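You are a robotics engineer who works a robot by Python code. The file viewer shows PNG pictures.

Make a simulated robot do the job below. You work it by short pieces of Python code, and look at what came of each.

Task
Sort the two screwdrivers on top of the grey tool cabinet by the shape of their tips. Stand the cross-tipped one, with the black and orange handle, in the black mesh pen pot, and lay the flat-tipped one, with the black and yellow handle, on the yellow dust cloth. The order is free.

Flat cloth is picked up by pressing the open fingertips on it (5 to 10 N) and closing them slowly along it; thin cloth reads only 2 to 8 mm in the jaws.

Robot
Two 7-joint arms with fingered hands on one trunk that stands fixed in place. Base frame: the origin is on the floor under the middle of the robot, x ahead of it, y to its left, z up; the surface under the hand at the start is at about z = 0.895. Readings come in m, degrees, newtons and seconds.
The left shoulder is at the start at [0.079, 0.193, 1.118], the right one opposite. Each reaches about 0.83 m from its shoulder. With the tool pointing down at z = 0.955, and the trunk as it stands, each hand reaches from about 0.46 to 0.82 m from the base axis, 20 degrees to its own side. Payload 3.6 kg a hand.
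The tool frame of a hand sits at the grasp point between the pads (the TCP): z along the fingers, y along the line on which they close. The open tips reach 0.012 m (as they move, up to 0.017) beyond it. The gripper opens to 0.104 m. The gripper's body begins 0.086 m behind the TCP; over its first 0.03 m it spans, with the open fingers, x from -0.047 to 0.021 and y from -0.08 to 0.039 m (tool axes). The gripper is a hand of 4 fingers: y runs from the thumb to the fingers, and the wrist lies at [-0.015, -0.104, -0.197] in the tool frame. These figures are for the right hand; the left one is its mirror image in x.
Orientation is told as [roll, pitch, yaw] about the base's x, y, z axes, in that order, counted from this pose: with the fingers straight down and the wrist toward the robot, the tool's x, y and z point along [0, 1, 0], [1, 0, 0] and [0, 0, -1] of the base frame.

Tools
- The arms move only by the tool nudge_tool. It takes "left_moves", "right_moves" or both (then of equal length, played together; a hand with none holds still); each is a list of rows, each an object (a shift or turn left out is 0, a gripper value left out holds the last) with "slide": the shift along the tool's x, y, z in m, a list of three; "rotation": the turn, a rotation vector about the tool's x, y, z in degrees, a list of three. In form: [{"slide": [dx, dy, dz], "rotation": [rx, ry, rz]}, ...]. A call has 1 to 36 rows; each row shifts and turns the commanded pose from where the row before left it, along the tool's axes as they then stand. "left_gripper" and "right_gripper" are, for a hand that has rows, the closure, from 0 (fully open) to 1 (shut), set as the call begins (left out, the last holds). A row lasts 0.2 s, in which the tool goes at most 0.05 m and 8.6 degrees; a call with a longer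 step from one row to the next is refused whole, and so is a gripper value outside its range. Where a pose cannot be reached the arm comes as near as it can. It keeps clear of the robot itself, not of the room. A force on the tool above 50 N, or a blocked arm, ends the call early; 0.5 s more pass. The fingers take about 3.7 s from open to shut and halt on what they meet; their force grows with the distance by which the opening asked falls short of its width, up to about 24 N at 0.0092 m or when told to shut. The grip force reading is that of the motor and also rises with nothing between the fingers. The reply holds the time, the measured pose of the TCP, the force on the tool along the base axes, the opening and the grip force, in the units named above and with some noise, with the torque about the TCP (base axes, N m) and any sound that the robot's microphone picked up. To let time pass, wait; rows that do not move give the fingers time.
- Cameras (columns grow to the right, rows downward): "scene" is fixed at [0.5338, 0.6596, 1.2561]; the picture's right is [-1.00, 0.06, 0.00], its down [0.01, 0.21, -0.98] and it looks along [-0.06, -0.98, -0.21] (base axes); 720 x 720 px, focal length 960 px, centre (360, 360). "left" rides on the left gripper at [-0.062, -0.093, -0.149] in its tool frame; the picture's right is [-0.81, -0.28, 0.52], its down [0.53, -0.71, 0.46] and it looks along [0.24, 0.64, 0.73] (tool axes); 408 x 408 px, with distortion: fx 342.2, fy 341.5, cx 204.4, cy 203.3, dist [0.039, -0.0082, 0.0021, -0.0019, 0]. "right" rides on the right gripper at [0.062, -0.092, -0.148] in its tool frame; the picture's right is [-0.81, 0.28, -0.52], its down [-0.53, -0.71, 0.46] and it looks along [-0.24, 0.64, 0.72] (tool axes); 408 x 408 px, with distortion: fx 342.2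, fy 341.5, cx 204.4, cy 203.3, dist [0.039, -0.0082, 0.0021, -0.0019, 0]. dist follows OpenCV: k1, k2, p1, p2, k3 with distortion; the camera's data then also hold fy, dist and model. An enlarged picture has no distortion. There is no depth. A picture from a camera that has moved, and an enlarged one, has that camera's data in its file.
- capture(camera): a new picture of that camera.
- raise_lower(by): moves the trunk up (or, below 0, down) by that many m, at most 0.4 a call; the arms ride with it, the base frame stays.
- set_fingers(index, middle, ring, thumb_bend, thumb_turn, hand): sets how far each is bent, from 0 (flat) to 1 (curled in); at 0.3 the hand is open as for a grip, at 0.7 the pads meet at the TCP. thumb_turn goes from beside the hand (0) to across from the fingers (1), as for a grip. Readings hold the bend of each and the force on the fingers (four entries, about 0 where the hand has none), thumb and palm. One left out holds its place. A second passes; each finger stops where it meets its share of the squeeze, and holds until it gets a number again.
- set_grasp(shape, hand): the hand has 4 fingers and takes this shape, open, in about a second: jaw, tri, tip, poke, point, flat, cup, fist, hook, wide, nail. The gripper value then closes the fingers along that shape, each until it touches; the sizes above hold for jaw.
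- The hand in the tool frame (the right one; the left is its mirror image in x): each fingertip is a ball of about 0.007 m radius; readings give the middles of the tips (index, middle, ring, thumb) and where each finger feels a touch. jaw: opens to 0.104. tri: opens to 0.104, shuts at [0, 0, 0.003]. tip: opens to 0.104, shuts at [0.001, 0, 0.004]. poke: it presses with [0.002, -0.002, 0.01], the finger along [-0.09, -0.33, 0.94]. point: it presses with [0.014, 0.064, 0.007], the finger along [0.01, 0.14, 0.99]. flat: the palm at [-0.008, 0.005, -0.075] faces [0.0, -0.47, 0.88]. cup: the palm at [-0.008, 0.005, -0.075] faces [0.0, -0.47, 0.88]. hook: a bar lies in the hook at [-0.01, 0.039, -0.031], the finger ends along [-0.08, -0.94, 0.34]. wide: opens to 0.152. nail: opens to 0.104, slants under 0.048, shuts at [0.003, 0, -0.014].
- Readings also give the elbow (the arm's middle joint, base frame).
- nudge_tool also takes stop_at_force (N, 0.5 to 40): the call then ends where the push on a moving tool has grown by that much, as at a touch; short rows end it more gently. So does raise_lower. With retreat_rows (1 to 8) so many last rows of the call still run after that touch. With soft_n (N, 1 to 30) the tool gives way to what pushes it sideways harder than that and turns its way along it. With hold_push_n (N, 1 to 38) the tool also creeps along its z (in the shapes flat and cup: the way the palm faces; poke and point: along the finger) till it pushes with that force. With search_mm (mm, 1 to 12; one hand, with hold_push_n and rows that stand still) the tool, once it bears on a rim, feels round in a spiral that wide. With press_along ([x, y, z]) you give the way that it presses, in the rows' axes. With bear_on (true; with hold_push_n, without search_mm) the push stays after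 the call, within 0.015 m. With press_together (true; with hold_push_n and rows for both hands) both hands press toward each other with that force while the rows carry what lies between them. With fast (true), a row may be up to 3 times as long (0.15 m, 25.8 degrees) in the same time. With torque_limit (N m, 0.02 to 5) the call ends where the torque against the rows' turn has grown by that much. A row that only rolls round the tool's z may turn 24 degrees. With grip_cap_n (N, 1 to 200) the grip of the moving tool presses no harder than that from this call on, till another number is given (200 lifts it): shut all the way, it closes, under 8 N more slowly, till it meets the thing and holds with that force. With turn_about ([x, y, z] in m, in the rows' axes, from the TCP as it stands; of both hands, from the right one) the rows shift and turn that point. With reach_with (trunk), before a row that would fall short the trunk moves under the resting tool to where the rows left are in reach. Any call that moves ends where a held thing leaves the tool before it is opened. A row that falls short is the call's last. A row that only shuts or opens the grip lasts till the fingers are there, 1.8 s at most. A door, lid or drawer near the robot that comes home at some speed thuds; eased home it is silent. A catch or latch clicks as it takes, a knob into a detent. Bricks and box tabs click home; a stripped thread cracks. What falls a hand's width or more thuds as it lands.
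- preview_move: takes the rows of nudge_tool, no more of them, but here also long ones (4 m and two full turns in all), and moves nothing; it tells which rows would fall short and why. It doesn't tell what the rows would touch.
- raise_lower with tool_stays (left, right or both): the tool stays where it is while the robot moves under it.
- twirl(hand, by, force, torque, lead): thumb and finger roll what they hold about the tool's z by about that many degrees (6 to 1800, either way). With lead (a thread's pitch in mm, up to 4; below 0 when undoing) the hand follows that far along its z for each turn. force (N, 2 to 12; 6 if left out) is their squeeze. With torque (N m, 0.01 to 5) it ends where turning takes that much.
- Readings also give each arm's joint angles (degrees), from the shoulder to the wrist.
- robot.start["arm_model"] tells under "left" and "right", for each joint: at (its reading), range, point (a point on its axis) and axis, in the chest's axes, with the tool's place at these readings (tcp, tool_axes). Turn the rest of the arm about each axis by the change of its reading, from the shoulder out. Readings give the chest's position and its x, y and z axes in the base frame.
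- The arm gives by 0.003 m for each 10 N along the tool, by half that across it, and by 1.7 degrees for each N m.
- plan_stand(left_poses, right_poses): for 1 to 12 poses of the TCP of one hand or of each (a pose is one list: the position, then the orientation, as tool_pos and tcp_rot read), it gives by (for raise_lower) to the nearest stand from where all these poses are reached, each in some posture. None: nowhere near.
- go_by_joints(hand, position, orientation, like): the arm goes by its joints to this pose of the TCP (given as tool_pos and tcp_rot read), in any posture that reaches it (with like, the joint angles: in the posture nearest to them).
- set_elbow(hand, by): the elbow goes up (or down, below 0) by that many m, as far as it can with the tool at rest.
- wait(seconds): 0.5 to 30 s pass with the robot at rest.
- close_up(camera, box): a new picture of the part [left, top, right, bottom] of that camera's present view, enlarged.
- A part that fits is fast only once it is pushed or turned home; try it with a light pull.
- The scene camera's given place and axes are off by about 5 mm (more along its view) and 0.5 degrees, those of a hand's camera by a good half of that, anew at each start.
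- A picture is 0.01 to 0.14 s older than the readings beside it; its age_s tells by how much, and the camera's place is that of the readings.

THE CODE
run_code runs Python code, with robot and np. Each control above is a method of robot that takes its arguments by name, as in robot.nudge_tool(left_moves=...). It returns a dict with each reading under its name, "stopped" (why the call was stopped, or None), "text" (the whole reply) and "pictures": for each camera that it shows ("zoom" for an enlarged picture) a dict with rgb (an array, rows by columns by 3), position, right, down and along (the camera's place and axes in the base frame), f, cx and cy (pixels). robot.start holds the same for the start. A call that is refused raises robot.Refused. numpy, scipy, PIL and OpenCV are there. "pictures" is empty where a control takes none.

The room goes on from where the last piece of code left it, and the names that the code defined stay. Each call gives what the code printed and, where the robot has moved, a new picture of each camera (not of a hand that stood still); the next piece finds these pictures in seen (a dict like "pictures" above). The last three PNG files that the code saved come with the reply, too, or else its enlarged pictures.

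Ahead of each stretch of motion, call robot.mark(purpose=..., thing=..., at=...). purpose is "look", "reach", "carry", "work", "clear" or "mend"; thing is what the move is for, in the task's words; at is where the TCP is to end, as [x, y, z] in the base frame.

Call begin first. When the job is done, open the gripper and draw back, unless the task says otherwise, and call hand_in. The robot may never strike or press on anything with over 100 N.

Request:
begin()

```text
The code runs in /workdir/runs/start0.
clock: 0.0
left_tool_pos: [0.5573, 0.1104, 1.2766]
left_tcp_rot: [0.0, 0.0, 0.1]
left_ft_force: [-0.1, 0.4, -0.7]
left_ft_torque: [0.02, -0.01, -0.01]
left_opening: 0.1037
left_grasp_force: 0.0
left_shape: jaw
left_bend: [0.3, 0.3, 0.3, 0.3, 0.97]
left_finger forces: [0.0, 0.0, 0.0, 0.0, 0.0, 0.0]
left_fingertips: [[-0.0058, 0.0573, 0.0027], [0.0108, 0.059, 0.0039], [0.0283, 0.06, -0.0001], [0.0004, -0.0587, 0.0024]]
left_joint angles: [145.1, 20.9, -53.1, 72.0, 66.1, -115.2, 41.6]
left_elbow: [0.3485, 0.2835, 1.256]
right_tool_pos: [0.5732, -0.1917, 1.1932]
right_tcp_rot: [0.0, 0.0, -0.1]
right_ft_force: [-0.7, -0.5, 0.2]
right_ft_torque: [0.01, -0.03, -0.04]
right_opening: 0.1039
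right_grasp_force: 0.1
right_shape: jaw
right_bend: [0.3, 0.3, 0.3, 0.3, 0.97]
right_finger forces: [0.1, 0.1, 0.0, 0.0, 0.1, 0.0]
right_fingertips: [[0.0061, 0.0584, 0.0028], [-0.0112, 0.06, 0.0044], [-0.028, 0.0589, 0.0003], [-0.0001, -0.0601, 0.0022]]
right_joint angles: [126.6, 32.7, -41.5, 87.4, 59.1, -115.2, 36.1]
right_elbow: [0.3521, -0.3442, 1.1634]
trunk travel left (down, up): [-0.351, 0.185]
chest position: [0.0619, -0.0002, 1.1292]
chest axes: [[0.8519, 0.0, -0.5237], [0.0, 1.0, 0.0], [0.5237, 0.0, 0.8519]]
at 0 s; pictures: scene, right, left
```

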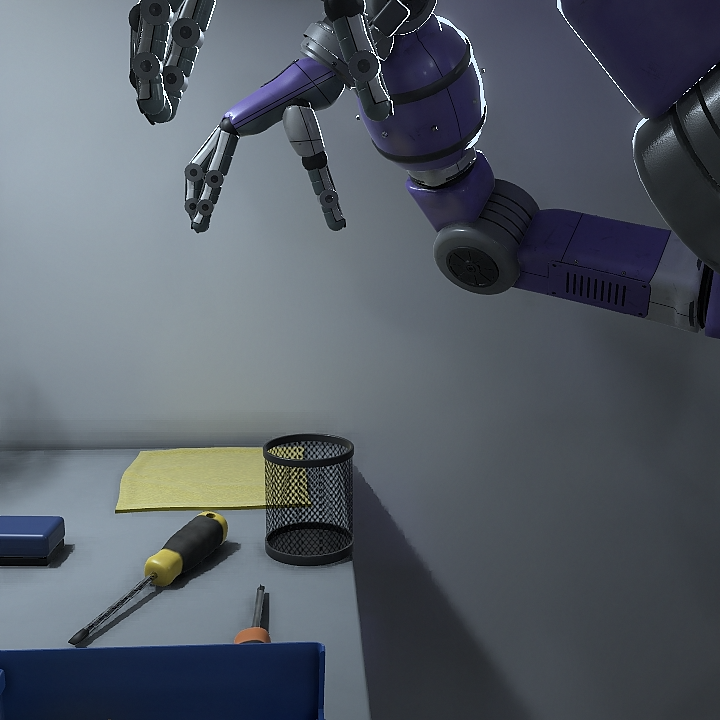

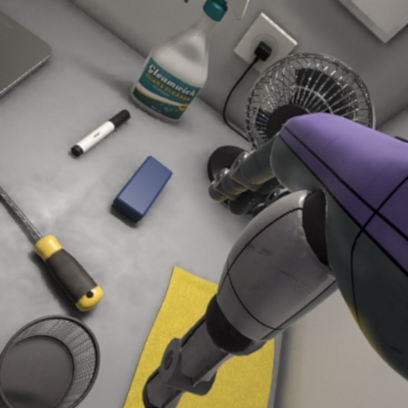

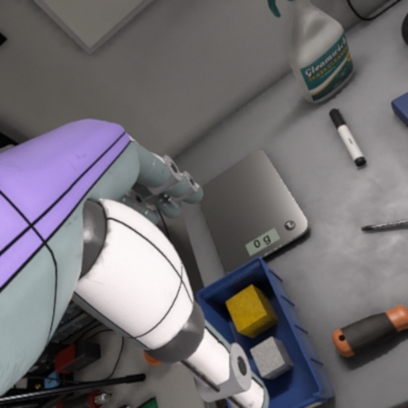

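```python
import json
from PIL import Image
S=robot.start
print(S.keys())
for k,p in S['pictures'].items():
    print(k,{a:(b if a!='rgb' else b.shape) for a,b in p.items()})
print(S['arm_model'])
for k,p in S['pictures'].items():
    Image.fromarray(p['rgb']).resize((1224,1224),Image.LANCZOS).save(f's_{k}.png')
```

```text
dict_keys(['stopped', 'text', 'clock', 'left_tool_pos', 'left_tcp_rot', 'left_ft_force', 'left_ft_torque', 'left_opening', 'left_grasp_force', 'left_shape', 'left_bend', 'left_finger forces', 'left_fingertips', 'left_joint angles', 'left_elbow', 'right_tool_pos', 'right_tcp_rot', 'right_ft_force', 'right_ft_torque', 'right_opening', 'right_grasp_force', 'right_shape', 'right_bend', 'right_finger forces', 'right_fingertips', 'right_joint angles', 'right_elbow', 'trunk travel left (down, up)', 'chest position', 'chest axes', 'pictures', 'arm_model'])
scene {'position': array([0.5338, 0.6596, 1.2561]), 'right': array([-0.9981,  0.0619,  0.    ]), 'down': array([ 0.013 ,  0.209 , -0.9778]), 'along': array([-0.0605, -0.976 , -0.2094]), 'f': 959.5, 'cx': 360.0, 'cy': 360.0, 'age_s': 0.107, 'rgb': (720, 720, 3)}
right {'position': array([ 0.4809, -0.129 ,  1.3405]), 'right': array([ 0.2735, -0.8105,  0.518 ]), 'down': array([-0.7133, -0.5321, -0.456 ]), 'along': array([ 0.6452, -0.2448, -0.7237]), 'f': 342.2, 'cx': 204.4, 'cy': 203.3, 'fy': 341.5, 'dist': array([ 0.039 , -0.0082,  0.0021, -0.0019,  0.    ]), 'model': 'radial', 'age_s': 0.123, 'rgb': (408, 408, 3)}
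left {'position': array([0.4635, 0.0476, 1.4244]), 'right': array([-0.2747, -0.8114, -0.5159]), 'down': array([-0.7151,  0.5311, -0.4545]), 'along': array([ 0.6428,  0.2441, -0.7261]), 'f': 342.2, 'cx': 204.4, 'cy': 203.3, 'fy': 341.5, 'dist': array([ 0.039 , -0.0082,  0.0021, -0.0019,  0.    ]), 'model': 'radial', 'age_s': 0.122, 'rgb': (408, 408, 3)}
{'left': {'at': [145.08, 20.89, -53.08, 71.97, 66.07, -115.17, 41.59], 'range': [[-66.0, 170.0], [-23.0, 147.0], [-147.0, 147.0], [2.0, 144.0], [-164.0, 164.0], [-115.0, 115.0], [-172.0, 172.0]], 'point': [[0.02, 0.1246, 0.0], [0.02, 0.1926, 0.0], [0.0701, 0.226, 0.0717], [0.1772, 0.2821, 0.2558], [0.1814, 0.2434, 0.3443], [0.1525, 0.126, 0.4984], [0.2037, 0.126, 0.4782]], 'axis': [[0.0, -1.0, 0.0], [-0.82, 0.0, 0.5724], [-0.5348, -0.3566, -0.766], [0.7782, -0.5612, -0.282], [0.1477, 0.5998, -0.7864], [-0.2424, -0.7489, -0.6168], [-0.9306, -0.0001, 0.3659]], 'slides': [False, False, False, False, False, False, False], 'tcp': [0.3447, 0.1109, 0.3849], 'tool_axes': [[-0.0006, 1.0, -0.0013], [0.8523, 0.0012, 0.523], [0.523, -0.0008, -0.8523]]}, 'right': {'at': [126.63, 32.68, -41.54, 87.43, 59.09, -115.17, 36.11], 'range': [[-66.0, 170.0], [-23.0, 147.0], [-147.0, 147.0], [2.0, 144.0], [-164.0, 164.0], [-115.0, 115.0], [-172.0, 172.0]], 'point': [[0.02, -0.1246, 0.0], [0.02, -0.1926, 0.0], [0.0832, -0.2431, 0.047], [0.2261, -0.3448, 0.1804], [0.2341, -0.3121, 0.271], [0.2089, -0.2076, 0.4348], [0.2601, -0.2076, 0.4147]], 'axis': [[0.0, -1.0, 0.0], [0.5967, 0.0, -0.8025], [0.6755, -0.5399, 0.5022], [-0.72, -0.63, 0.291], [-0.1288, 0.5334, 0.836], [0.2152, -0.8079, 0.5486], [0.9309, -0.0001, -0.3652]], 'slides': [False, False, False, False, False, False, False], 'tcp': [0.4012, -0.1926, 0.3214], 'tool_axes': [[0.0001, 1.0, 0.0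], [0.8519, -0.0001, 0.5237], [0.5237, 0.0, -0.8519]]}}
at 0 s; pictures: s_scene.png, s_right.png, s_left.png
```

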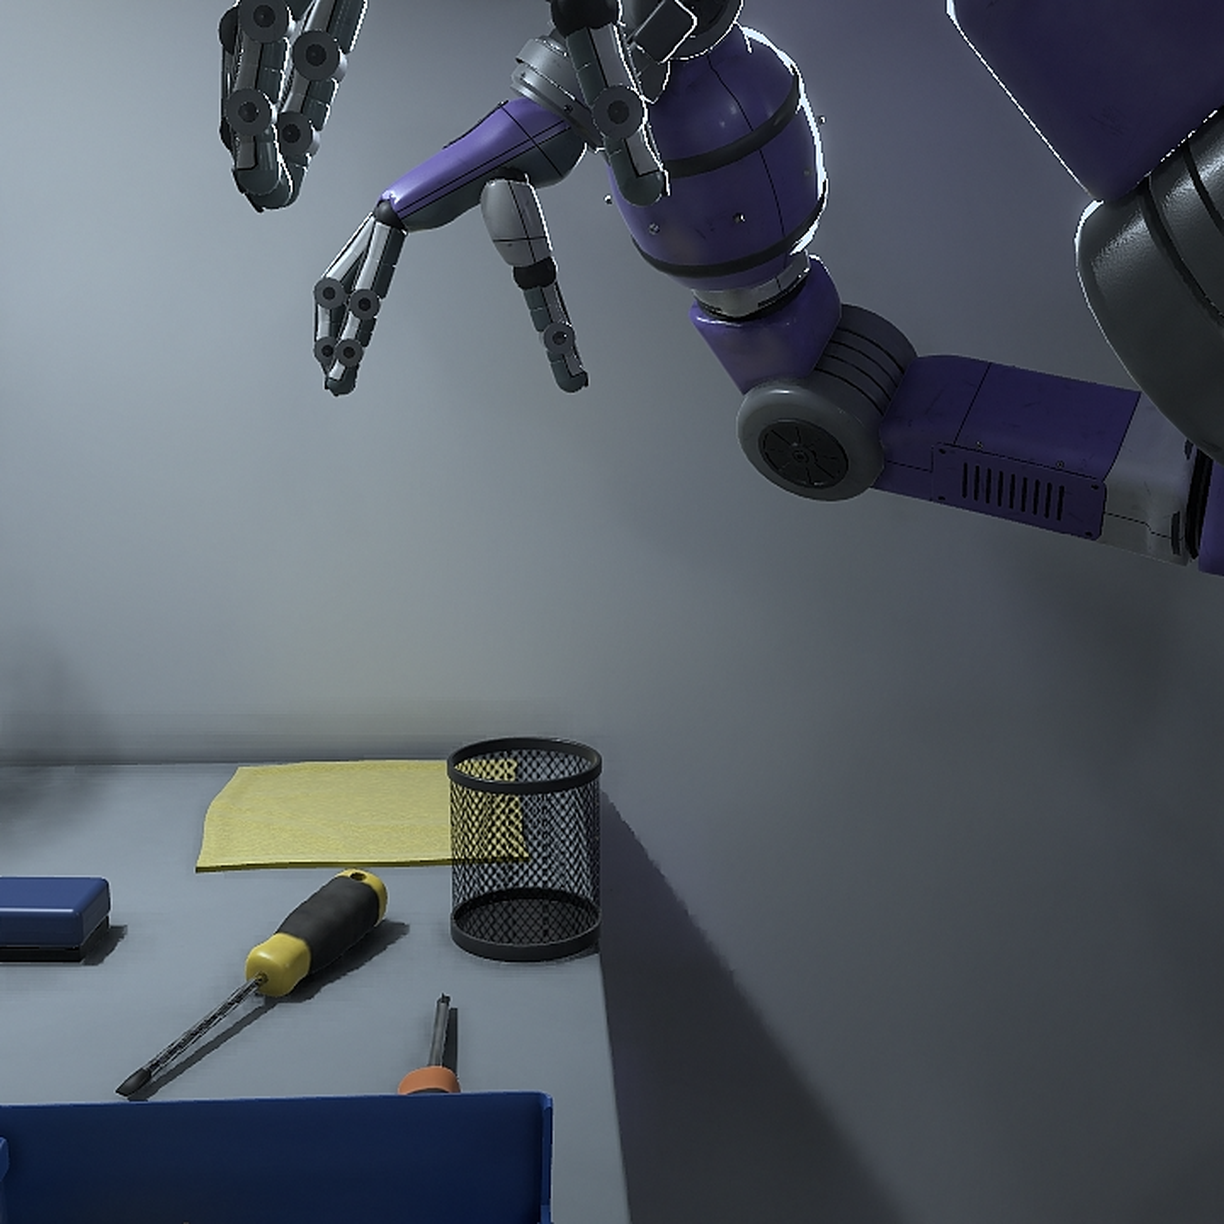

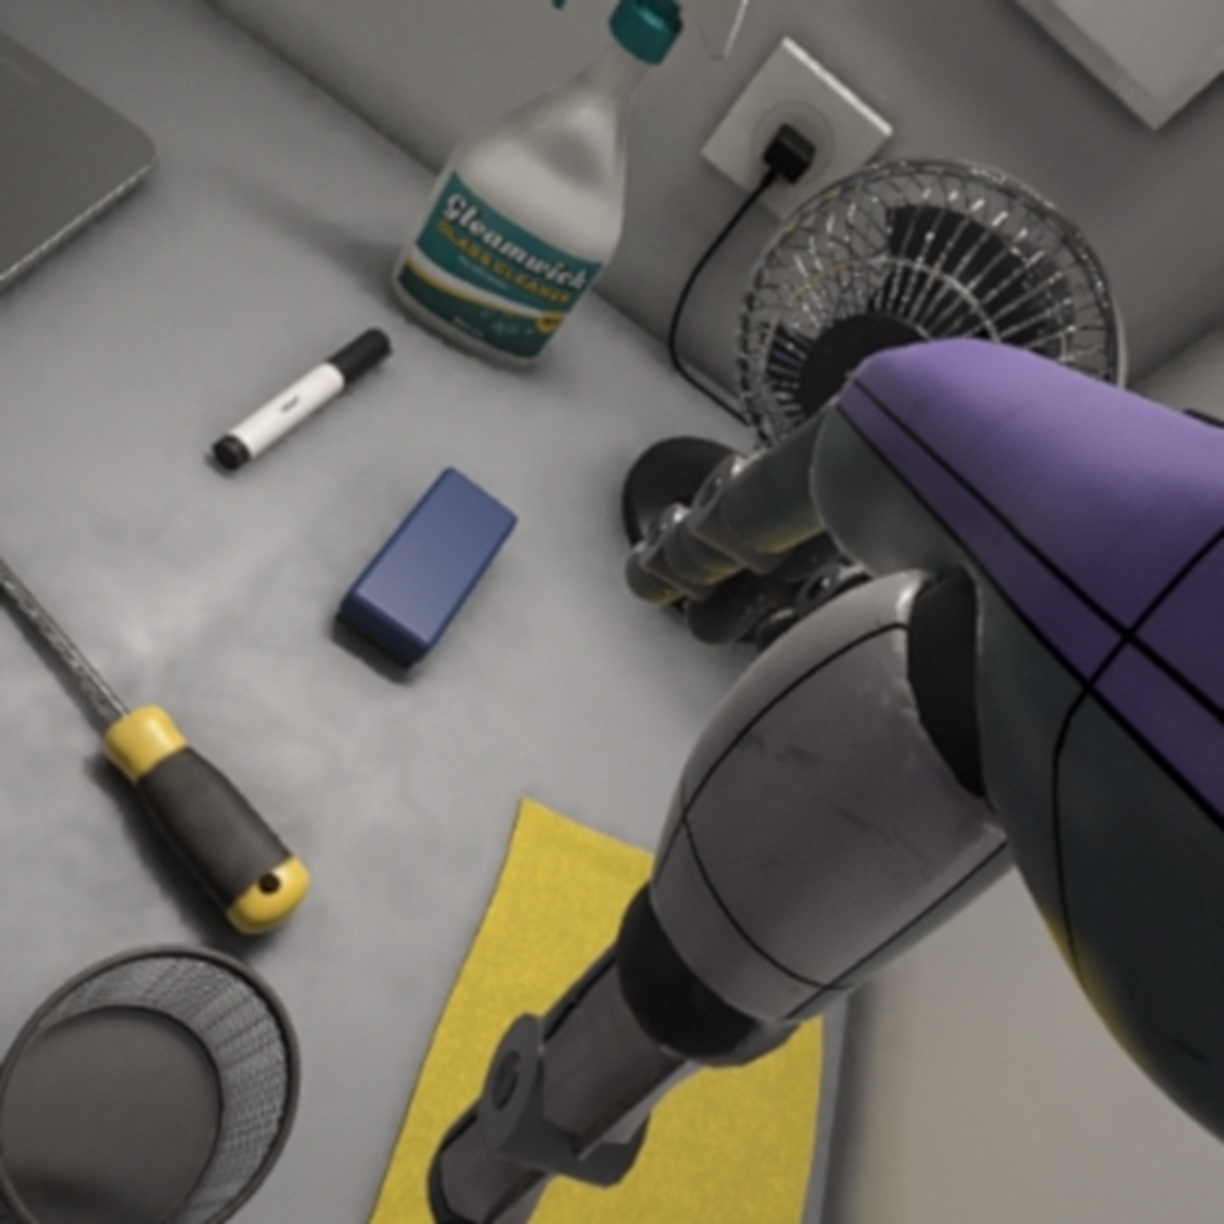

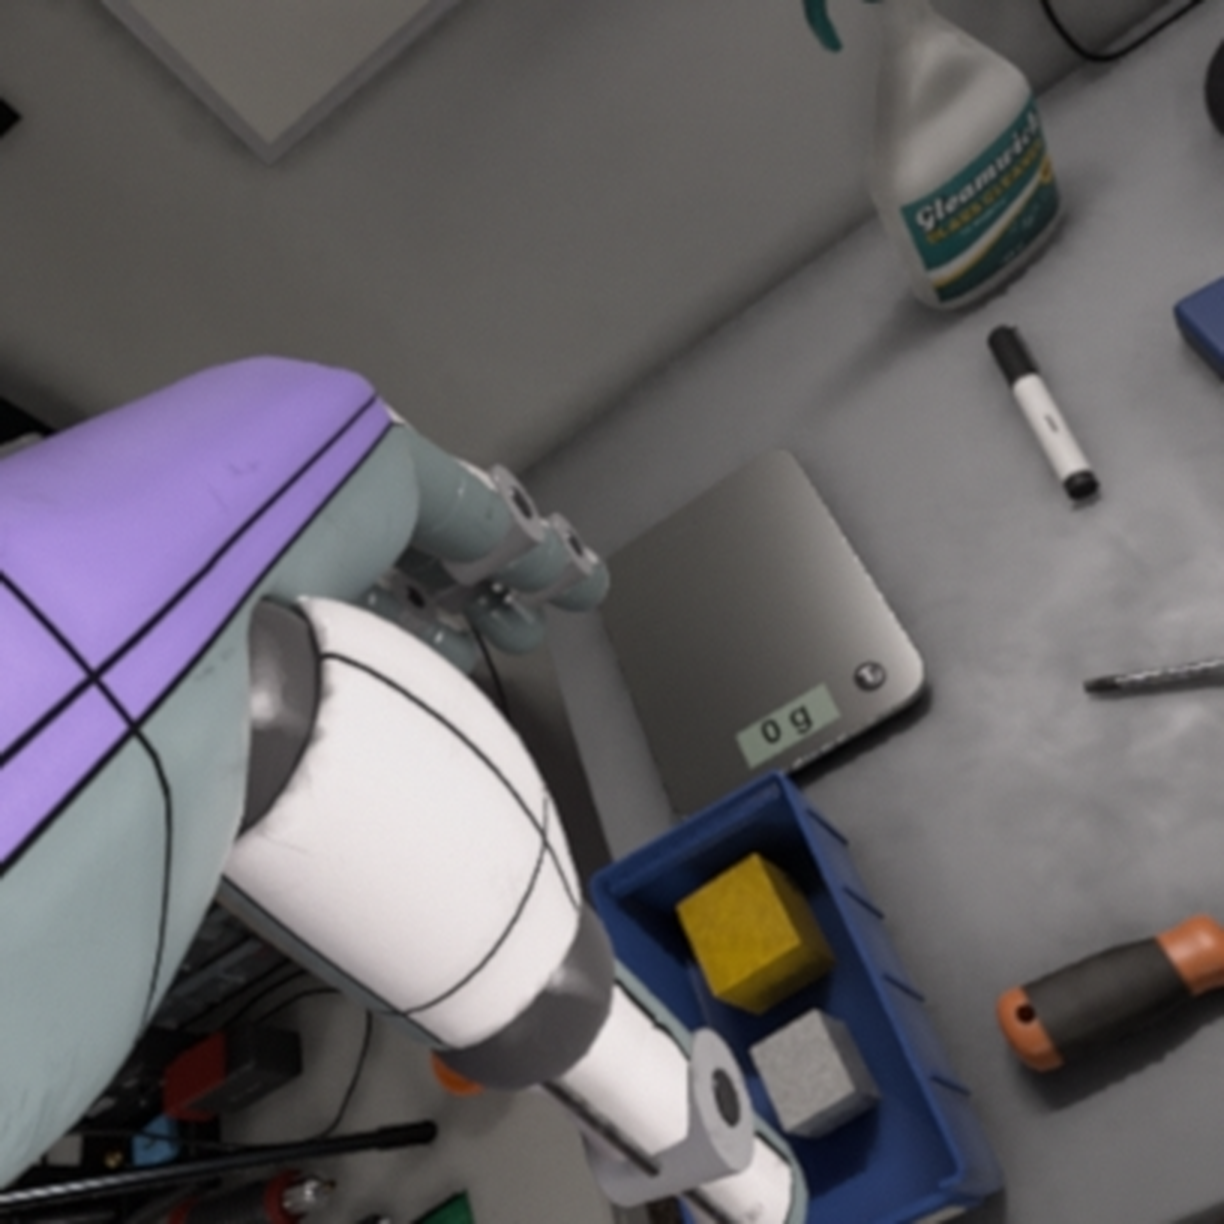

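```python
import cv2
Z={}
def zoom(name,cam,box):
    r=robot.close_up(camera=cam,box=box)
    p=r['pictures']['zoom']; Z[name]=p
    print(name,{a:(b if a!='rgb' else b.shape) for a,b in p.items()})
    Image.fromarray(p['rgb']).save(name+'.png')
    return p
zoom('z1','scene',[50,450,290,690])
zoom('z2','scene',[230,410,390,570])
zoom('z3','scene',[195,560,315,680])
```

```text
z1 {'position': array([0.5338, 0.6596, 1.2561]), 'right': array([-0.9981,  0.0619,  0.    ]), 'down': array([ 0.013 ,  0.209 , -0.9778]), 'along': array([-0.0605, -0.976 , -0.2094]), 'f': 2878.4, 'cx': 930.0, 'cy': -270.0, 'age_s': 0.107, 'rgb': (720, 720, 3)}
z2 {'position': array([0.5338, 0.6596, 1.2561]), 'right': array([-0.9981,  0.0619,  0.    ]), 'down': array([ 0.013 ,  0.209 , -0.9778]), 'along': array([-0.0605, -0.976 , -0.2094]), 'f': 4317.6, 'cx': 585.0, 'cy': -225.0, 'age_s': 0.107, 'rgb': (720, 720, 3)}
z3 {'position': array([0.5338, 0.6596, 1.2561]), 'right': array([-0.9981,  0.0619,  0.    ]), 'down': array([ 0.013 ,  0.209 , -0.9778]), 'along': array([-0.0605, -0.976 , -0.2094]), 'f': 5756.8, 'cx': 990.0, 'cy': -1200.0, 'age_s': 0.107, 'rgb': (720, 720, 3)}
at 0 s; pictures: z1.png, z2.png, z3.png
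```

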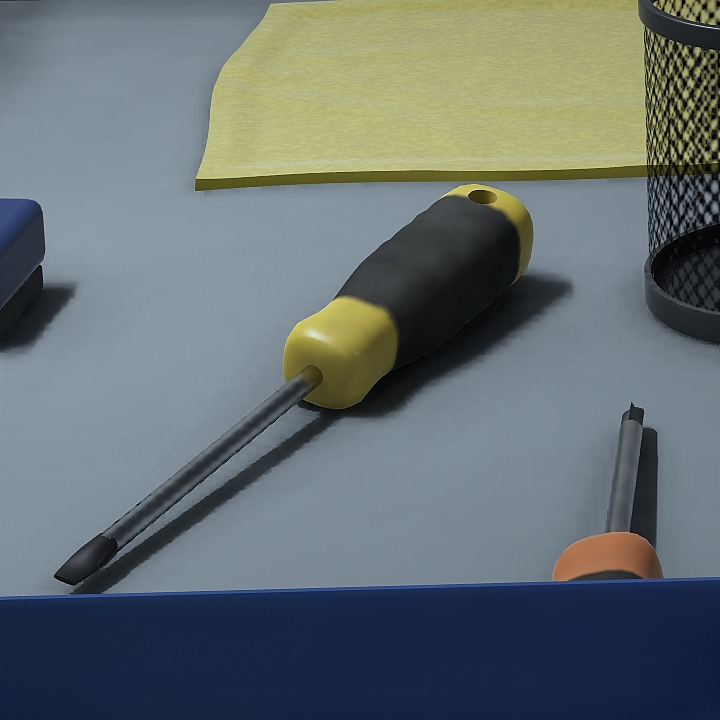

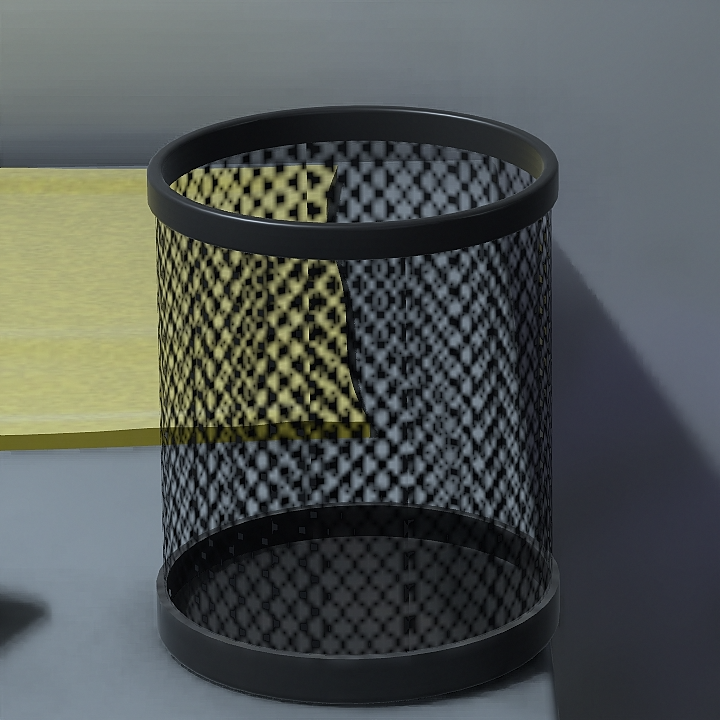

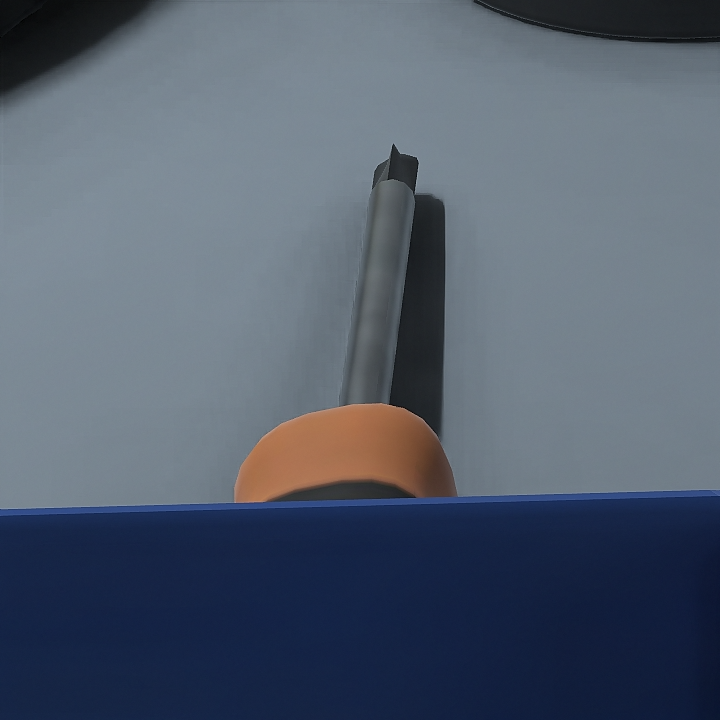

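```python
zoom('r1','right',[0,180,136,316])
zoom('r2','right',[0,292,116,408])
zoom('l1','left',[288,278,408,398])
```

```text
r1 {'position': array([ 0.4809, -0.129 ,  1.3405]), 'right': array([ 0.2735, -0.8105,  0.518 ]), 'down': array([-0.7133, -0.5321, -0.456 ]), 'along': array([ 0.6452, -0.2448, -0.7237]), 'f': 1032.0, 'cx': 609.5, 'cy': 70.2, 'age_s': 0.123, 'rgb': (408, 408, 3)}
r2 {'position': array([ 0.4809, -0.129 ,  1.3405]), 'right': array([ 0.2735, -0.8105,  0.518 ]), 'down': array([-0.7133, -0.5321, -0.456 ]), 'along': array([ 0.6452, -0.2448, -0.7237]), 'f': 1222.7, 'cx': 716.8, 'cy': -311.0, 'age_s': 0.123, 'rgb': (408, 408, 3)}
l1 {'position': array([0.4635, 0.0476, 1.4244]), 'right': array([-0.2747, -0.8114, -0.5159]), 'down': array([-0.7151,  0.5311, -0.4545]), 'along': array([ 0.6428,  0.2441, -0.7261]), 'f': 1176.3, 'cx': -283.9, 'cy': -252.6, 'age_s': 0.122, 'rgb': (408, 408, 3)}
at 0 s; pictures: r1.png, r2.png, l1.png
```

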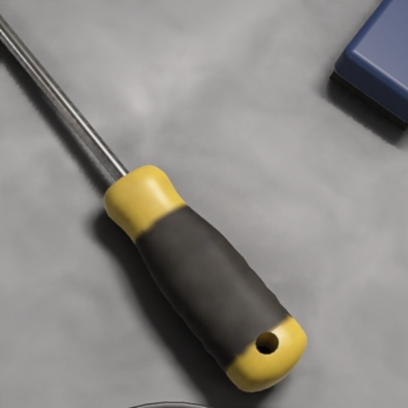

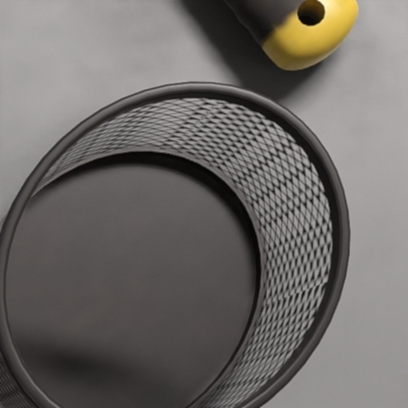

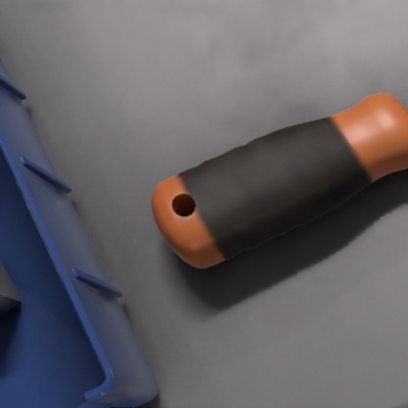

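```python
np.set_printoptions(precision=4,suppress=True)
P0=S['pictures']
def ray(p,u,v):
    if 'dist' in p:
        K=np.array([[p['f'],0,p['cx']],[0,p.get('fy',p['f']),p['cy']],[0,0,1]])
        x,y=cv2.undistortPoints(np.array([[[u,v]]],float),K,np.array(p['dist']))[0,0]
    else:
        x=(u-p['cx'])/p['f']; y=(v-p['cy'])/p.get('fy',p['f'])
    d=np.array(p['along'])+x*np.array(p['right'])+y*np.array(p['down'])
    return np.array(p['position']),d/np.linalg.norm(d)
def onz(p,u,v,z):
    o,d=ray(p,u,v); return o+d*(z-o[2])/d[2]
def proj(p,X):
    X=np.atleast_2d(X)-np.array(p['position'])
    c=np.stack([X@np.array(p['right']),X@np.array(p['down']),X@np.array(p['along'])],1)
    if 'dist' in p:
        K=np.array([[p['f'],0,p['cx']],[0,p.get('fy',p['f']),p['cy']],[0,0,1]])
        return cv2.projectPoints(c,np.zeros(3),np.zeros(3),K,np.array(p['dist']))[0][:,0]
    return np.stack([p['cx']+p['f']*c[:,0]/c[:,2],p['cy']+p['f']*c[:,1]/c[:,2]],1)
def tri(*obs):
    A=np.zeros((3,3));b=np.zeros(3);rs=[]
    for p,u,v in obs:
        o,d=ray(p,u,v);M=np.eye(3)-np.outer(d,d);A+=M;b+=M@o;rs.append((o,M))
    X=np.linalg.solve(A,b)
    return X,[round(float(np.linalg.norm(M@(X-o))),4) for o,M in rs]
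print('yellow hole',tri((Z['z1'],482,197),(Z['r1'],267,343)))
print('yellow shaft root',tri((Z['z1'],313,376),(Z['r1'],124,181)))
print('yellow tip',tri((Z['z1'],64,580),(P0['left'],1086/3,686/3)))
print('cloth corner',tri((Z['z1'],196,180),(P0['right'],525/3,798/3)))
print('marker end',tri((P0['left'],1081/3,487/3),(P0['right'],229/3,453/3)))
print('marker cap',tri((P0['left'],1003/3,334/3),(P0['right'],381/3,341/3)))
for z in (0.895,):
  print('cloth', [onz(P0['scene'],u/1.7,v/1.7,z+0.003) for u,v in [(196,866),(240,768),(520,759),(530,857)]])
  print('cloth r', [onz(P0['right'],u/3,v/3,z+0.003) for u,v in [(525,798),(372,1222),(822,1020),(800,1222)]])
  print('edge', [onz(P0['scene'],u/1.7,v/1.7,z) for u,v in [(630,1220),(600,960),(100,765),(400,758)]])
  print('edge r',[onz(P0['right'],u/3,v/3,z) for u,v in [(850,1000),(822,1222)]])
  print('pot base front',onz(Z['z2'],360,703,z), onz(Z['z2'],157,620,z),onz(Z['z2'],560,612,z))
  print('orange hole',onz(Z['l1'],183,205,z+0.028),'butt',onz(Z['l1'],165,230,z+0.015),'neck',onz(Z['l1'],352,150,z+0.015))
  print('orange tip',onz(Z['z3'],397,155,z+0.012),'root',onz(Z['z3'],362,420,z+0.014))
```

```text
yellow hole (array([ 0.6227, -0.1752,  0.9347]), [0.0041, 0.0041])
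yellow shaft root (array([ 0.6621, -0.0957,  0.9137]), [0.0033, 0.0033])
yellow tip (array([0.7058, 0.0014, 0.9047]), [0.0001, 0.0001])
cloth corner (array([ 0.7263, -0.267 ,  0.908 ]), [0.0036, 0.0036])
marker end (array([ 0.8079, -0.0592,  0.9122]), [0.0025, 0.0025])
marker cap (array([ 0.9298, -0.0835,  0.9175]), [0.0022, 0.0022])
cloth [array([ 0.7279, -0.2902,  0.898 ]), array([ 0.7328, -0.4873,  0.898 ]), array([ 0.5301, -0.4967,  0.898 ]), array([ 0.5254, -0.293 ,  0.898 ])]
cloth r [array([ 0.7362, -0.2708,  0.898 ]), array([ 0.5463, -0.2766,  0.898 ]), array([ 0.7119, -0.4718,  0.898 ]), array([ 0.6165, -0.4754,  0.898 ])]
edge [array([0.4918, 0.0949, 0.895 ]), array([ 0.4903, -0.1454,  0.895 ]), array([ 0.8384, -0.5106,  0.895 ]), array([ 0.6194, -0.5144,  0.895 ])]
edge r [array([ 0.7324, -0.491 ,  0.895 ]), array([ 0.622 , -0.4906,  0.895 ])]
pot base front [ 0.5289 -0.1445  0.895 ] [ 0.5707 -0.1885  0.895 ] [ 0.4866 -0.1874  0.895 ]
orange hole [0.5792 0.1058 0.923 ] butt [0.5769 0.1182 0.91  ] neck [0.5741 0.0419 0.91  ]
orange tip [ 0.5698 -0.0816  0.907 ] root [ 0.5711 -0.0022  0.909 ]
at 0 s; pictures: none, as the robot has not moved
```

```python
from scipy.spatial.transform import Rotation as Rot
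R0=np.array([[0,1,0],[1,0,0],[0,0,-1.]]).T
def Rof(rpy): return Rot.from_euler('xyz',rpy,degrees=True).as_matrix()@R0
def rpyof(R): return Rot.from_matrix(R@R0.T).as_euler('xyz',degrees=True)
def tips(r,h): return np.array(r[h+'_tool_pos'])+np.array(r[h+'_fingertips'])@Rof(r[h+'_tcp_rot']).T
def zoom(name,cam,box,save=True):
    r=robot.close_up(camera=cam,box=box)
    p=r['pictures']['zoom']; Z[name]=p
    if save: Image.fromarray(p['rgb']).save(name+'.png')
    return p
def draw(p,pts,name,rad=None,sc=1):
    im=cv2.resize(p['rgb'],None,fx=sc,fy=sc,interpolation=cv2.INTER_CUBIC).copy()
    for X in pts:
        u,v=proj(p,X)[0]
        d=(np.array(X)-p['position'])@p['along']
        if abs(u)>5000 or abs(v)>5000: continue
        cv2.circle(im,(int(round(u*sc)),int(round(v*sc))),int(round(rad*p['f']/d*sc)) if rad else 1,(255,0,0),1)
    Image.fromarray(im).save(name+'.png')
p=zoom('f1','scene',[175,110,355,290],False); draw(p,tips(S,'right'),'f1',0.007)
p=zoom('f2','scene',[120,0,400,280],False); draw(p,tips(S,'left'),'f2',0.007)
draw(P0['right'],tips(S,'right'),'f3',0.007,2)
```

```text
at 0 s; pictures: f1.png, f2.png, f3.png
```

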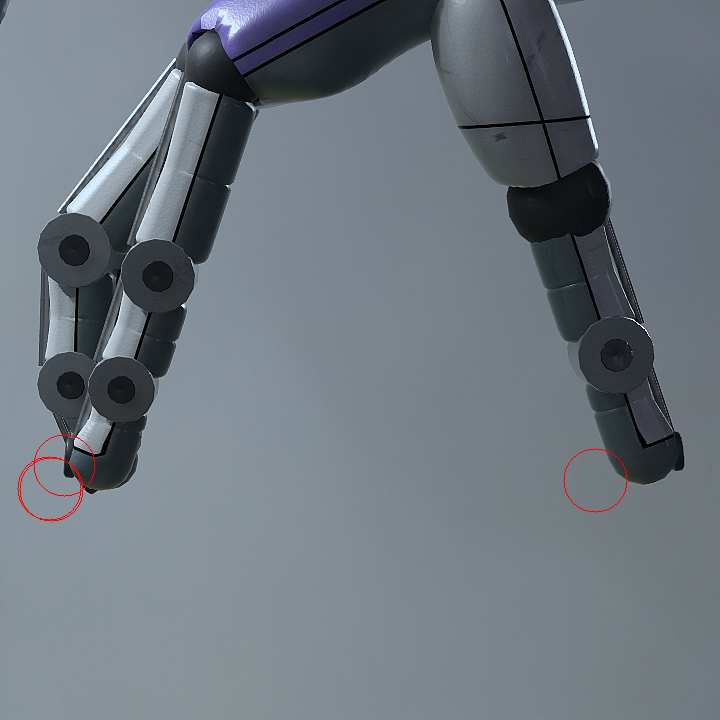

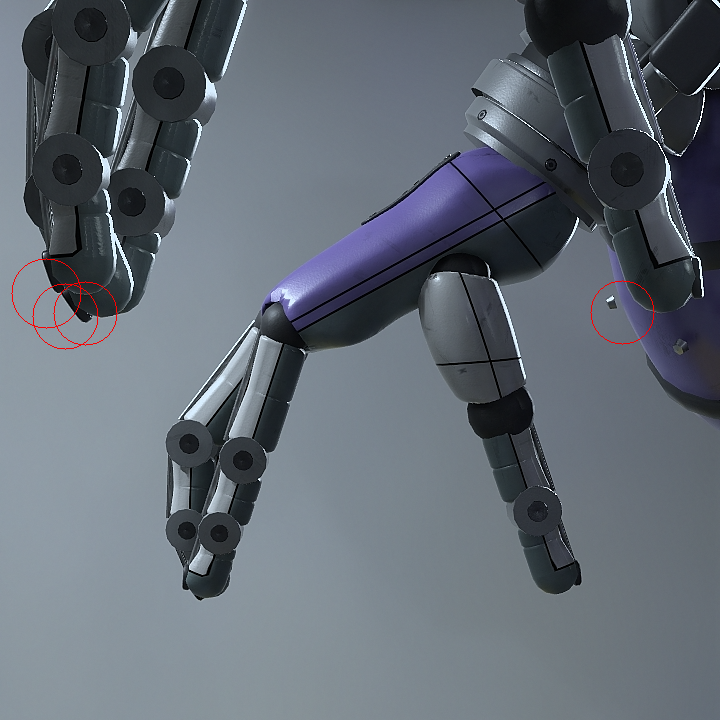

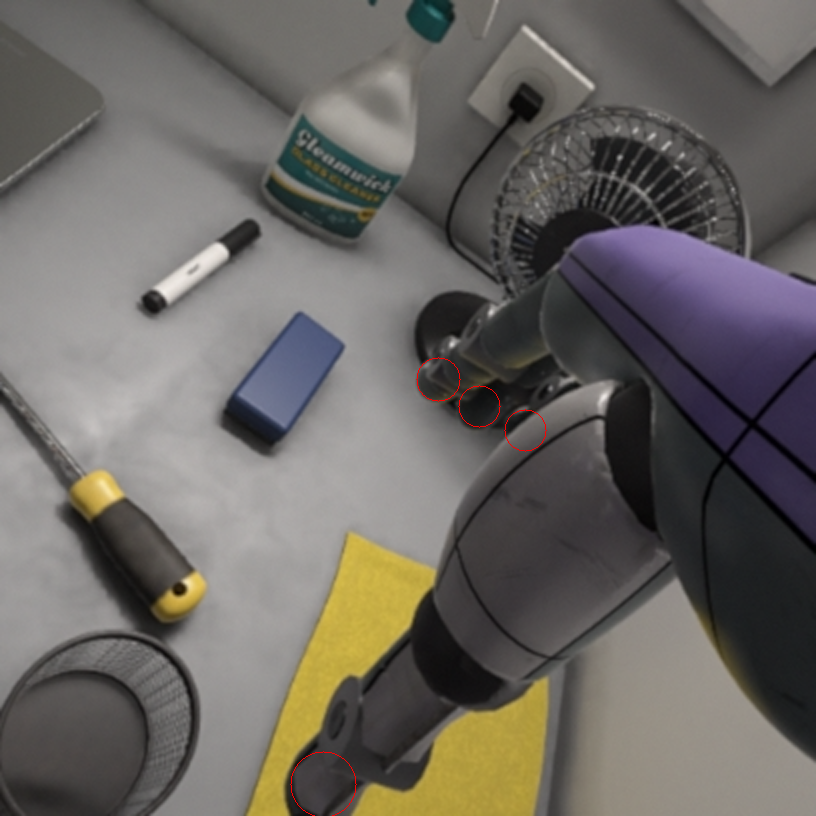

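```python
def up(name,sc=2):
    Image.fromarray(cv2.resize(Z[name]['rgb'],None,fx=sc,fy=sc,interpolation=cv2.INTER_CUBIC)).save(name+'.png')
zoom('r3','right',[60,50,200,190],False);up('r3')
zoom('l2','left',[268,30,408,170],False);up('l2')
zoom('l3','left',[188,188,408,408],False);up('l3')
```

```text
at 0 s; pictures: r3.png, l2.png, l3.png
```

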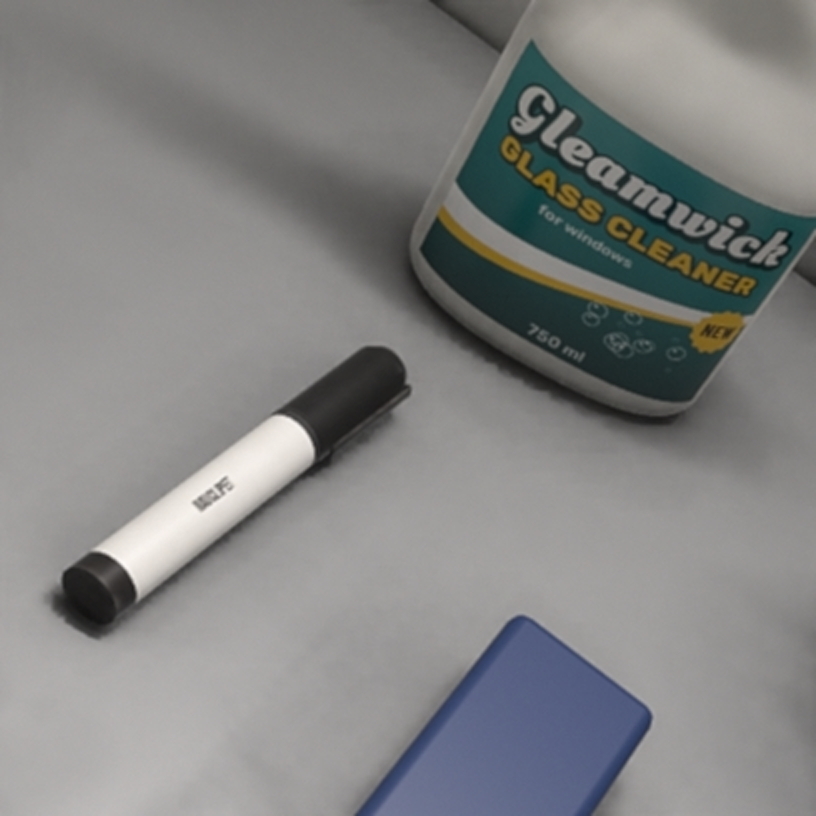

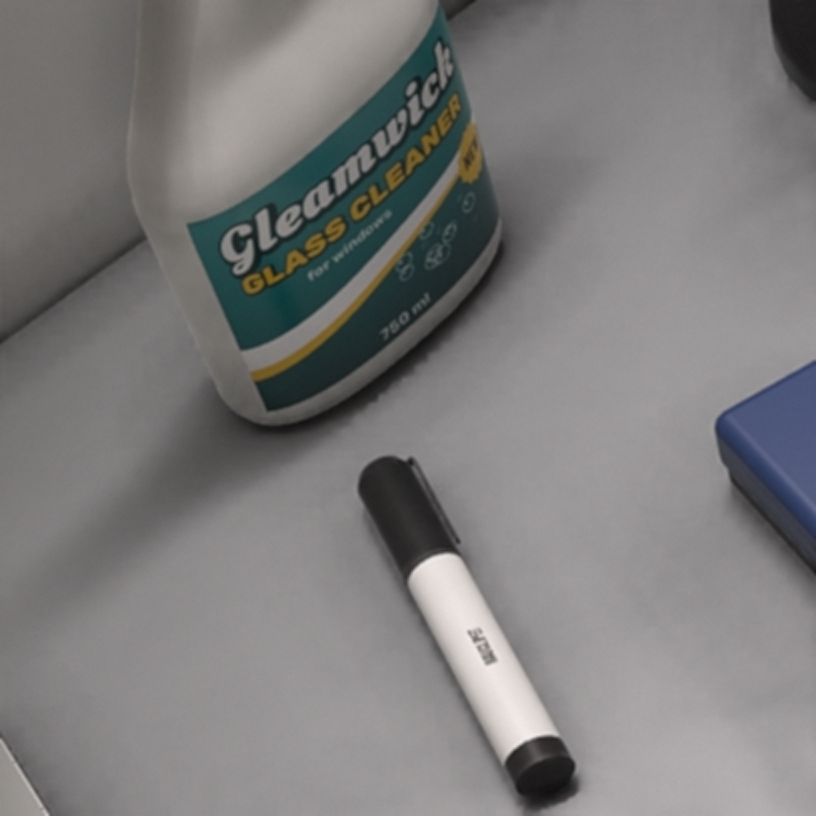

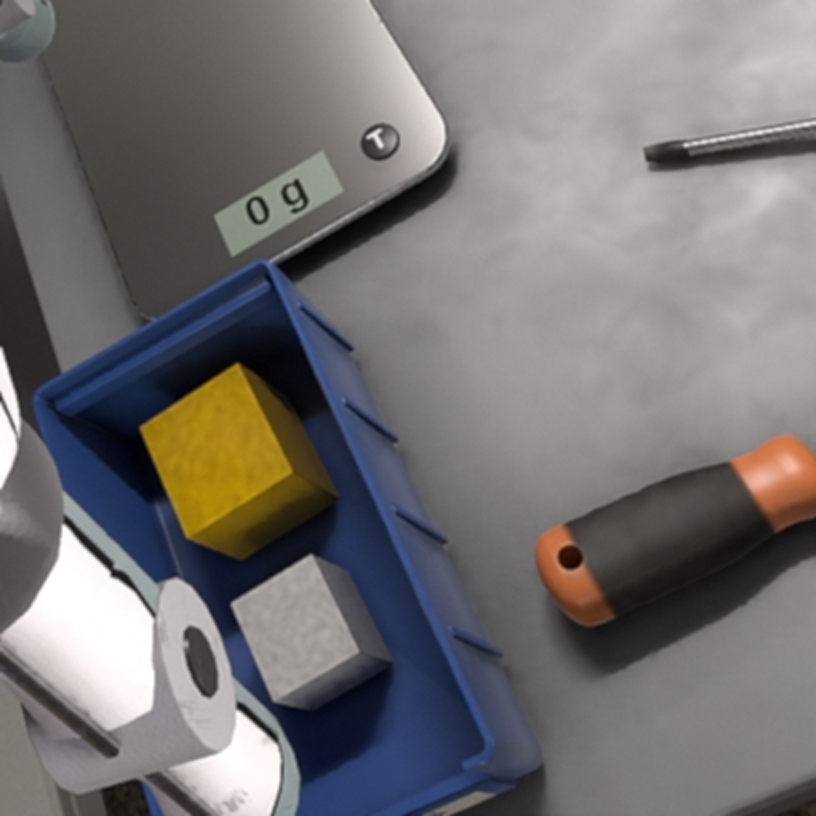

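```python
up('r1');up('r2');up('l1')
```

```text
at 0 s; pictures: r1.png, r2.png, l1.png
```

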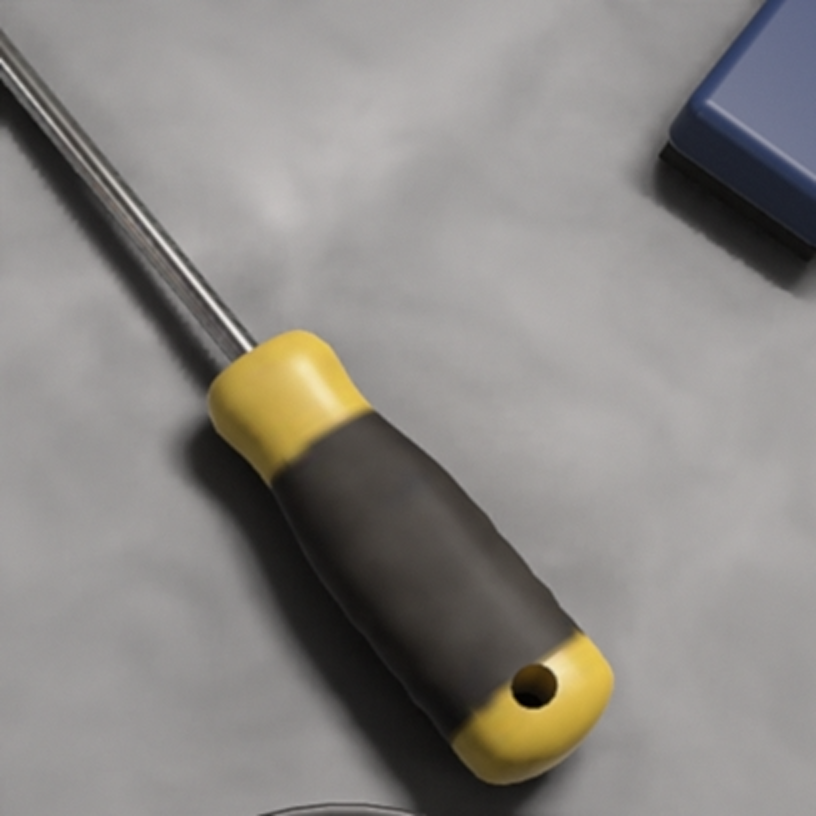

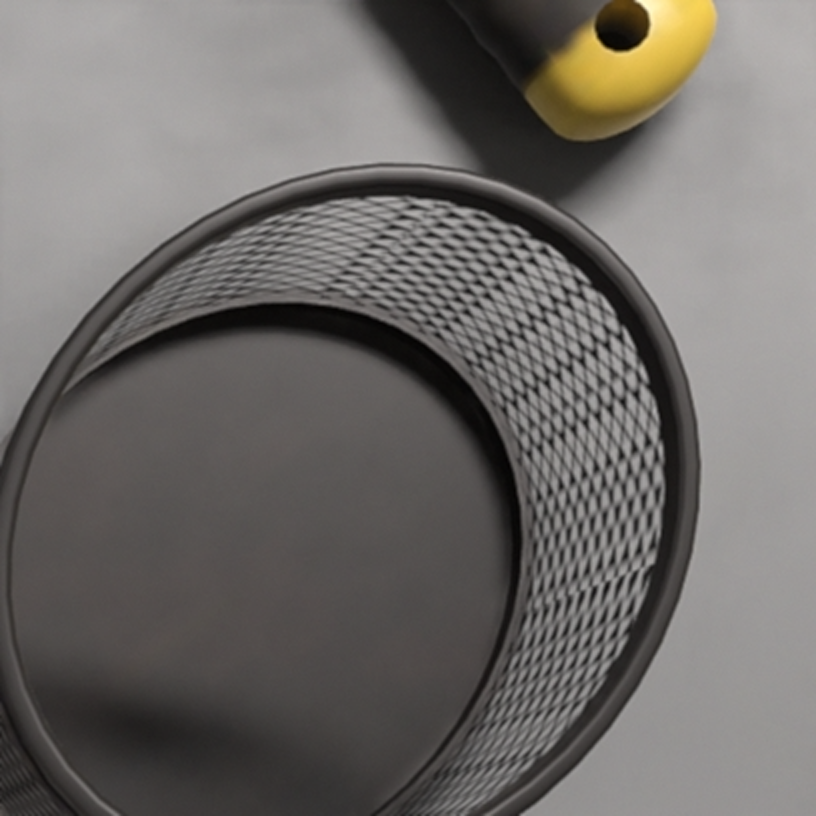

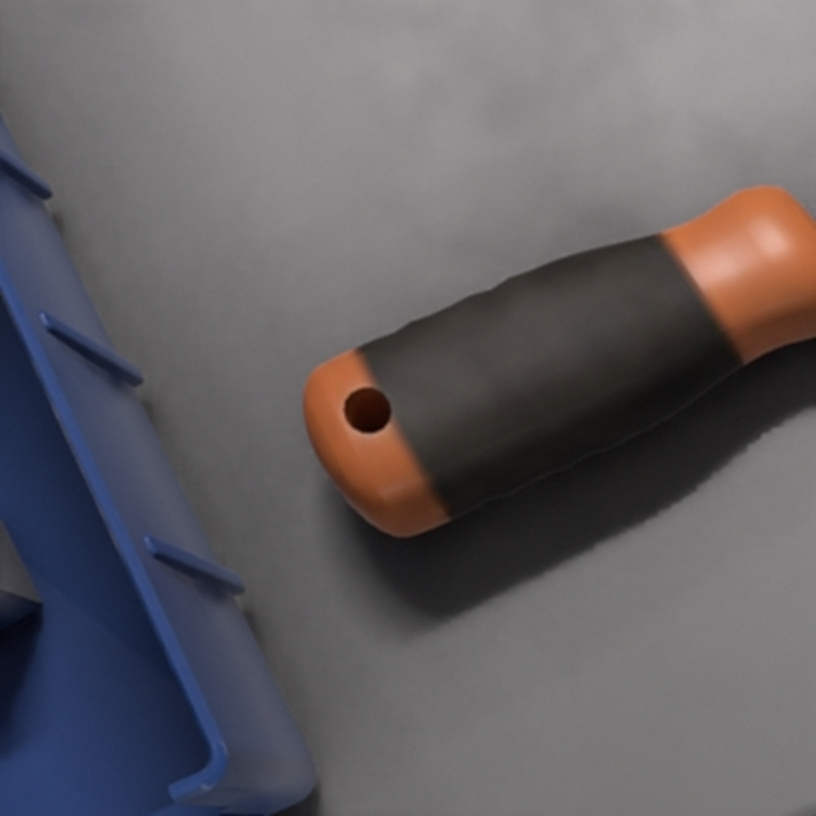

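```python
from scipy.optimize import least_squares
# picture -> (camera, tool R) ; corrections are in camera axes
def corr(p,c):
    B=np.stack([p['right'],p['down'],p['along']],1)
    B2=B@Rot.from_rotvec(c[3:]).as_matrix()
    q=dict(p);q['position']=np.array(p['position'])+B@c[:3];q['right'],q['down'],q['along']=B2.T
    return q
h=lambda u,v:(u/2,v/2)
pts={
 'yhole':[('scene',Z['z1'],482,197),('right',Z['r1'],*h(534,686))],
 'ytip':[('scene',Z['z1'],63,581),('left',Z['l3'],*h(644,154))],
 'ydark':[('scene',Z['z1'],109,545),('left',Z['l3'],*h(686,151))],
 'cloth':[('scene',Z['z1'],196,180),('right',P0['right'],525/3,797/3)],
 'mend':[('left',Z['l2'],*h(545,778)),('right',Z['r3'],*h(89,595))],
 'mtext':[('left',Z['l2'],*h(482,647)),('right',Z['r3'],*h(213,493))],
 'mclip':[('left',Z['l2'],*h(411,459)),('right',Z['r3'],*h(409,388))],
 'new':[('left',Z['l2'],*h(471,154)),('right',Z['r3'],*h(718,332))],
 '750':[('left',Z['l2'],*h(404,319)),('right',Z['r3'],*h(553,343))],
 'lab':[('left',Z['l2'],*h(187,224)),('right',Z['r3'],*h(531,39))],
 'bub':[('left',Z['l2'],*h(407,273)),('right',Z['r3'],*h(591,321))],
 'binc':[('scene',P0['scene'],322,644),('left',Z['l1'],*h(221,772))],
}
tr=tips(S,'right');tl=tips(S,'left')
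known=[('scene',Z['f1'],643,452,tr[3]),('scene',Z['f1'],103,457,tr[0]),('scene',Z['f2'],664,280,tl[3]),('scene',Z['f2'],82,258,tl[2]),
       ('right',P0['right'],219.5,190,tr[0]),('right',P0['right'],239.5,204,tr[1]),('left',P0['left'],578/3,581/3,tl[0]),('left',P0['left'],514/3,623/3,tl[1])]
rimS=[(147,178),(160,150),(200,128),(260,112),(350,105),(440,111),(510,130),(548,152),(559,172)]
rimS_front=[(180,207),(260,225),(350,229),(440,221),(520,201)]
rimR=[h(*a) for a in [(0,464),(55,358),(130,274),(240,198),(385,163),(520,192),(620,267),(680,370),(700,480),(680,600),(620,712),(530,810)]]
baseS=[(162,648),(200,678),(270,697),(360,703),(450,692),(520,668),(555,635)]
lowS=[(190,622),(260,650),(350,657),(450,646),(520,620)]
lowR=[h(*a) for a in [(100,366),(190,318),(290,303),(400,330),(480,406),(520,530),(500,650),(450,740),(385,806)]]
cams=['scene','right','left'];names=list(pts)
X0=np.array([tri(*[o[1:] for o in pts[n]])[0] for n in names])
def res(x):
    C={c:x[6*i:6*i+6] for i,c in enumerate(cams)}
    cx,cy,r,zt,zb,ri,zl=x[18:25];X=x[25:].reshape(-1,3);o=[]
    o+=list(C['scene']/np.array([.005,.005,.009,.0087,.0087,.0087]))
    for c in cams[1:]: o+=list(C[c]/np.array([.002,.002,.003,.004,.004,.004]))
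    def pr(c,p,u,v,Xp,s):
        O,d=ray(corr(p,C[c]),u,v);return list(np.cross(d,Xp-O)/s)
    for n,Xp in zip(names,X):
        for c,p,u,v in pts[n]: o+=pr(c,p,u,v,Xp,0.002 if n=='binc' else 0.0006)
    for c,p,u,v,Xp in known:o+=pr(c,p,u,v,Xp,0.001)
    for c,p,L,z,rr in [('scene',Z['z2'],rimS+rimS_front,zt,r),('right',Z['r2'],rimR,zt-0.001,r),('scene',Z['z2'],baseS,zb,r),('scene',Z['z2'],lowS,zl,r),('right',Z['r2'],lowR,zl,ri)]:
        q=corr(p,C[c]);t=np.linspace(0,2*np.pi,721)
        uv=proj(q,np.stack([cx+rr*np.cos(t),cy+rr*np.sin(t),z+0*t],1))
        dist=np.linalg.norm(q['position']-[cx,cy,z])
        for a in L:
            i=np.argmin(np.linalg.norm(uv[:-1]-a,axis=1));tt=uv[i+1]-uv[i];tt/=np.linalg.norm(tt);e=np.array(a)-uv[i]
            o.append((tt[0]*e[1]-tt[1]*e[0])*dist/p['f']/0.0007)
    o.append((zb-0.895)/0.005)
    o.append((X[names.index('cloth')][2]-zb-0.004)/0.001)
    o.append((X[names.index('mend')][2]-zb-0.0095)/0.001)
    return np.array(o)
x0=np.r_[np.zeros(18),0.535,-0.17,0.041,0.995,0.895,0.037,0.905,X0.ravel()]
sol=least_squares(res,x0,x_scale=0.001)
x=sol.x;C={c:x[6*i:6*i+6] for i,c in enumerate(cams)}
sd=np.sqrt(np.diag(np.linalg.inv(sol.jac.T@sol.jac)))
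print(sol.cost,C);print('pot',x[18:25],sd[18:25])
for n,Xp in zip(names,x[25:].reshape(-1,3)):print(n,Xp)
```

```text
10.934207271722471 {'scene': array([-0.0036,  0.006 ,  0.0028, -0.0002, -0.0089, -0.0006]), 'right': array([-0.0002, -0.0003, -0.0001,  0.0003,  0.0002,  0.0004]), 'left': array([-0.0016, -0.0031,  0.0035,  0.001 , -0.0032, -0.0001])}
pot [ 0.5402 -0.1697  0.0409  0.9928  0.896   0.0387  0.906 ] [0.0008 0.001  0.0002 0.0013 0.0017 0.0003 0.0017]
yhole [ 0.6302 -0.1761  0.9269]
ytip [0.715  0.0039 0.8995]
ydark [ 0.7067 -0.0097  0.9016]
cloth [ 0.7361 -0.2697  0.8992]
mend [ 0.8135 -0.0577  0.9055]
mtext [ 0.8579 -0.0668  0.9147]
mclip [ 0.9412 -0.0904  0.9091]
new [ 1.0061 -0.1581  0.9438]
750 [ 0.9904 -0.1177  0.9146]
lab [ 0.9957 -0.068   0.9961]
bub [ 0.9926 -0.1238  0.9289]
binc [0.533  0.1514 0.974 ]
at 0 s; pictures: none, as the robot has not moved
```

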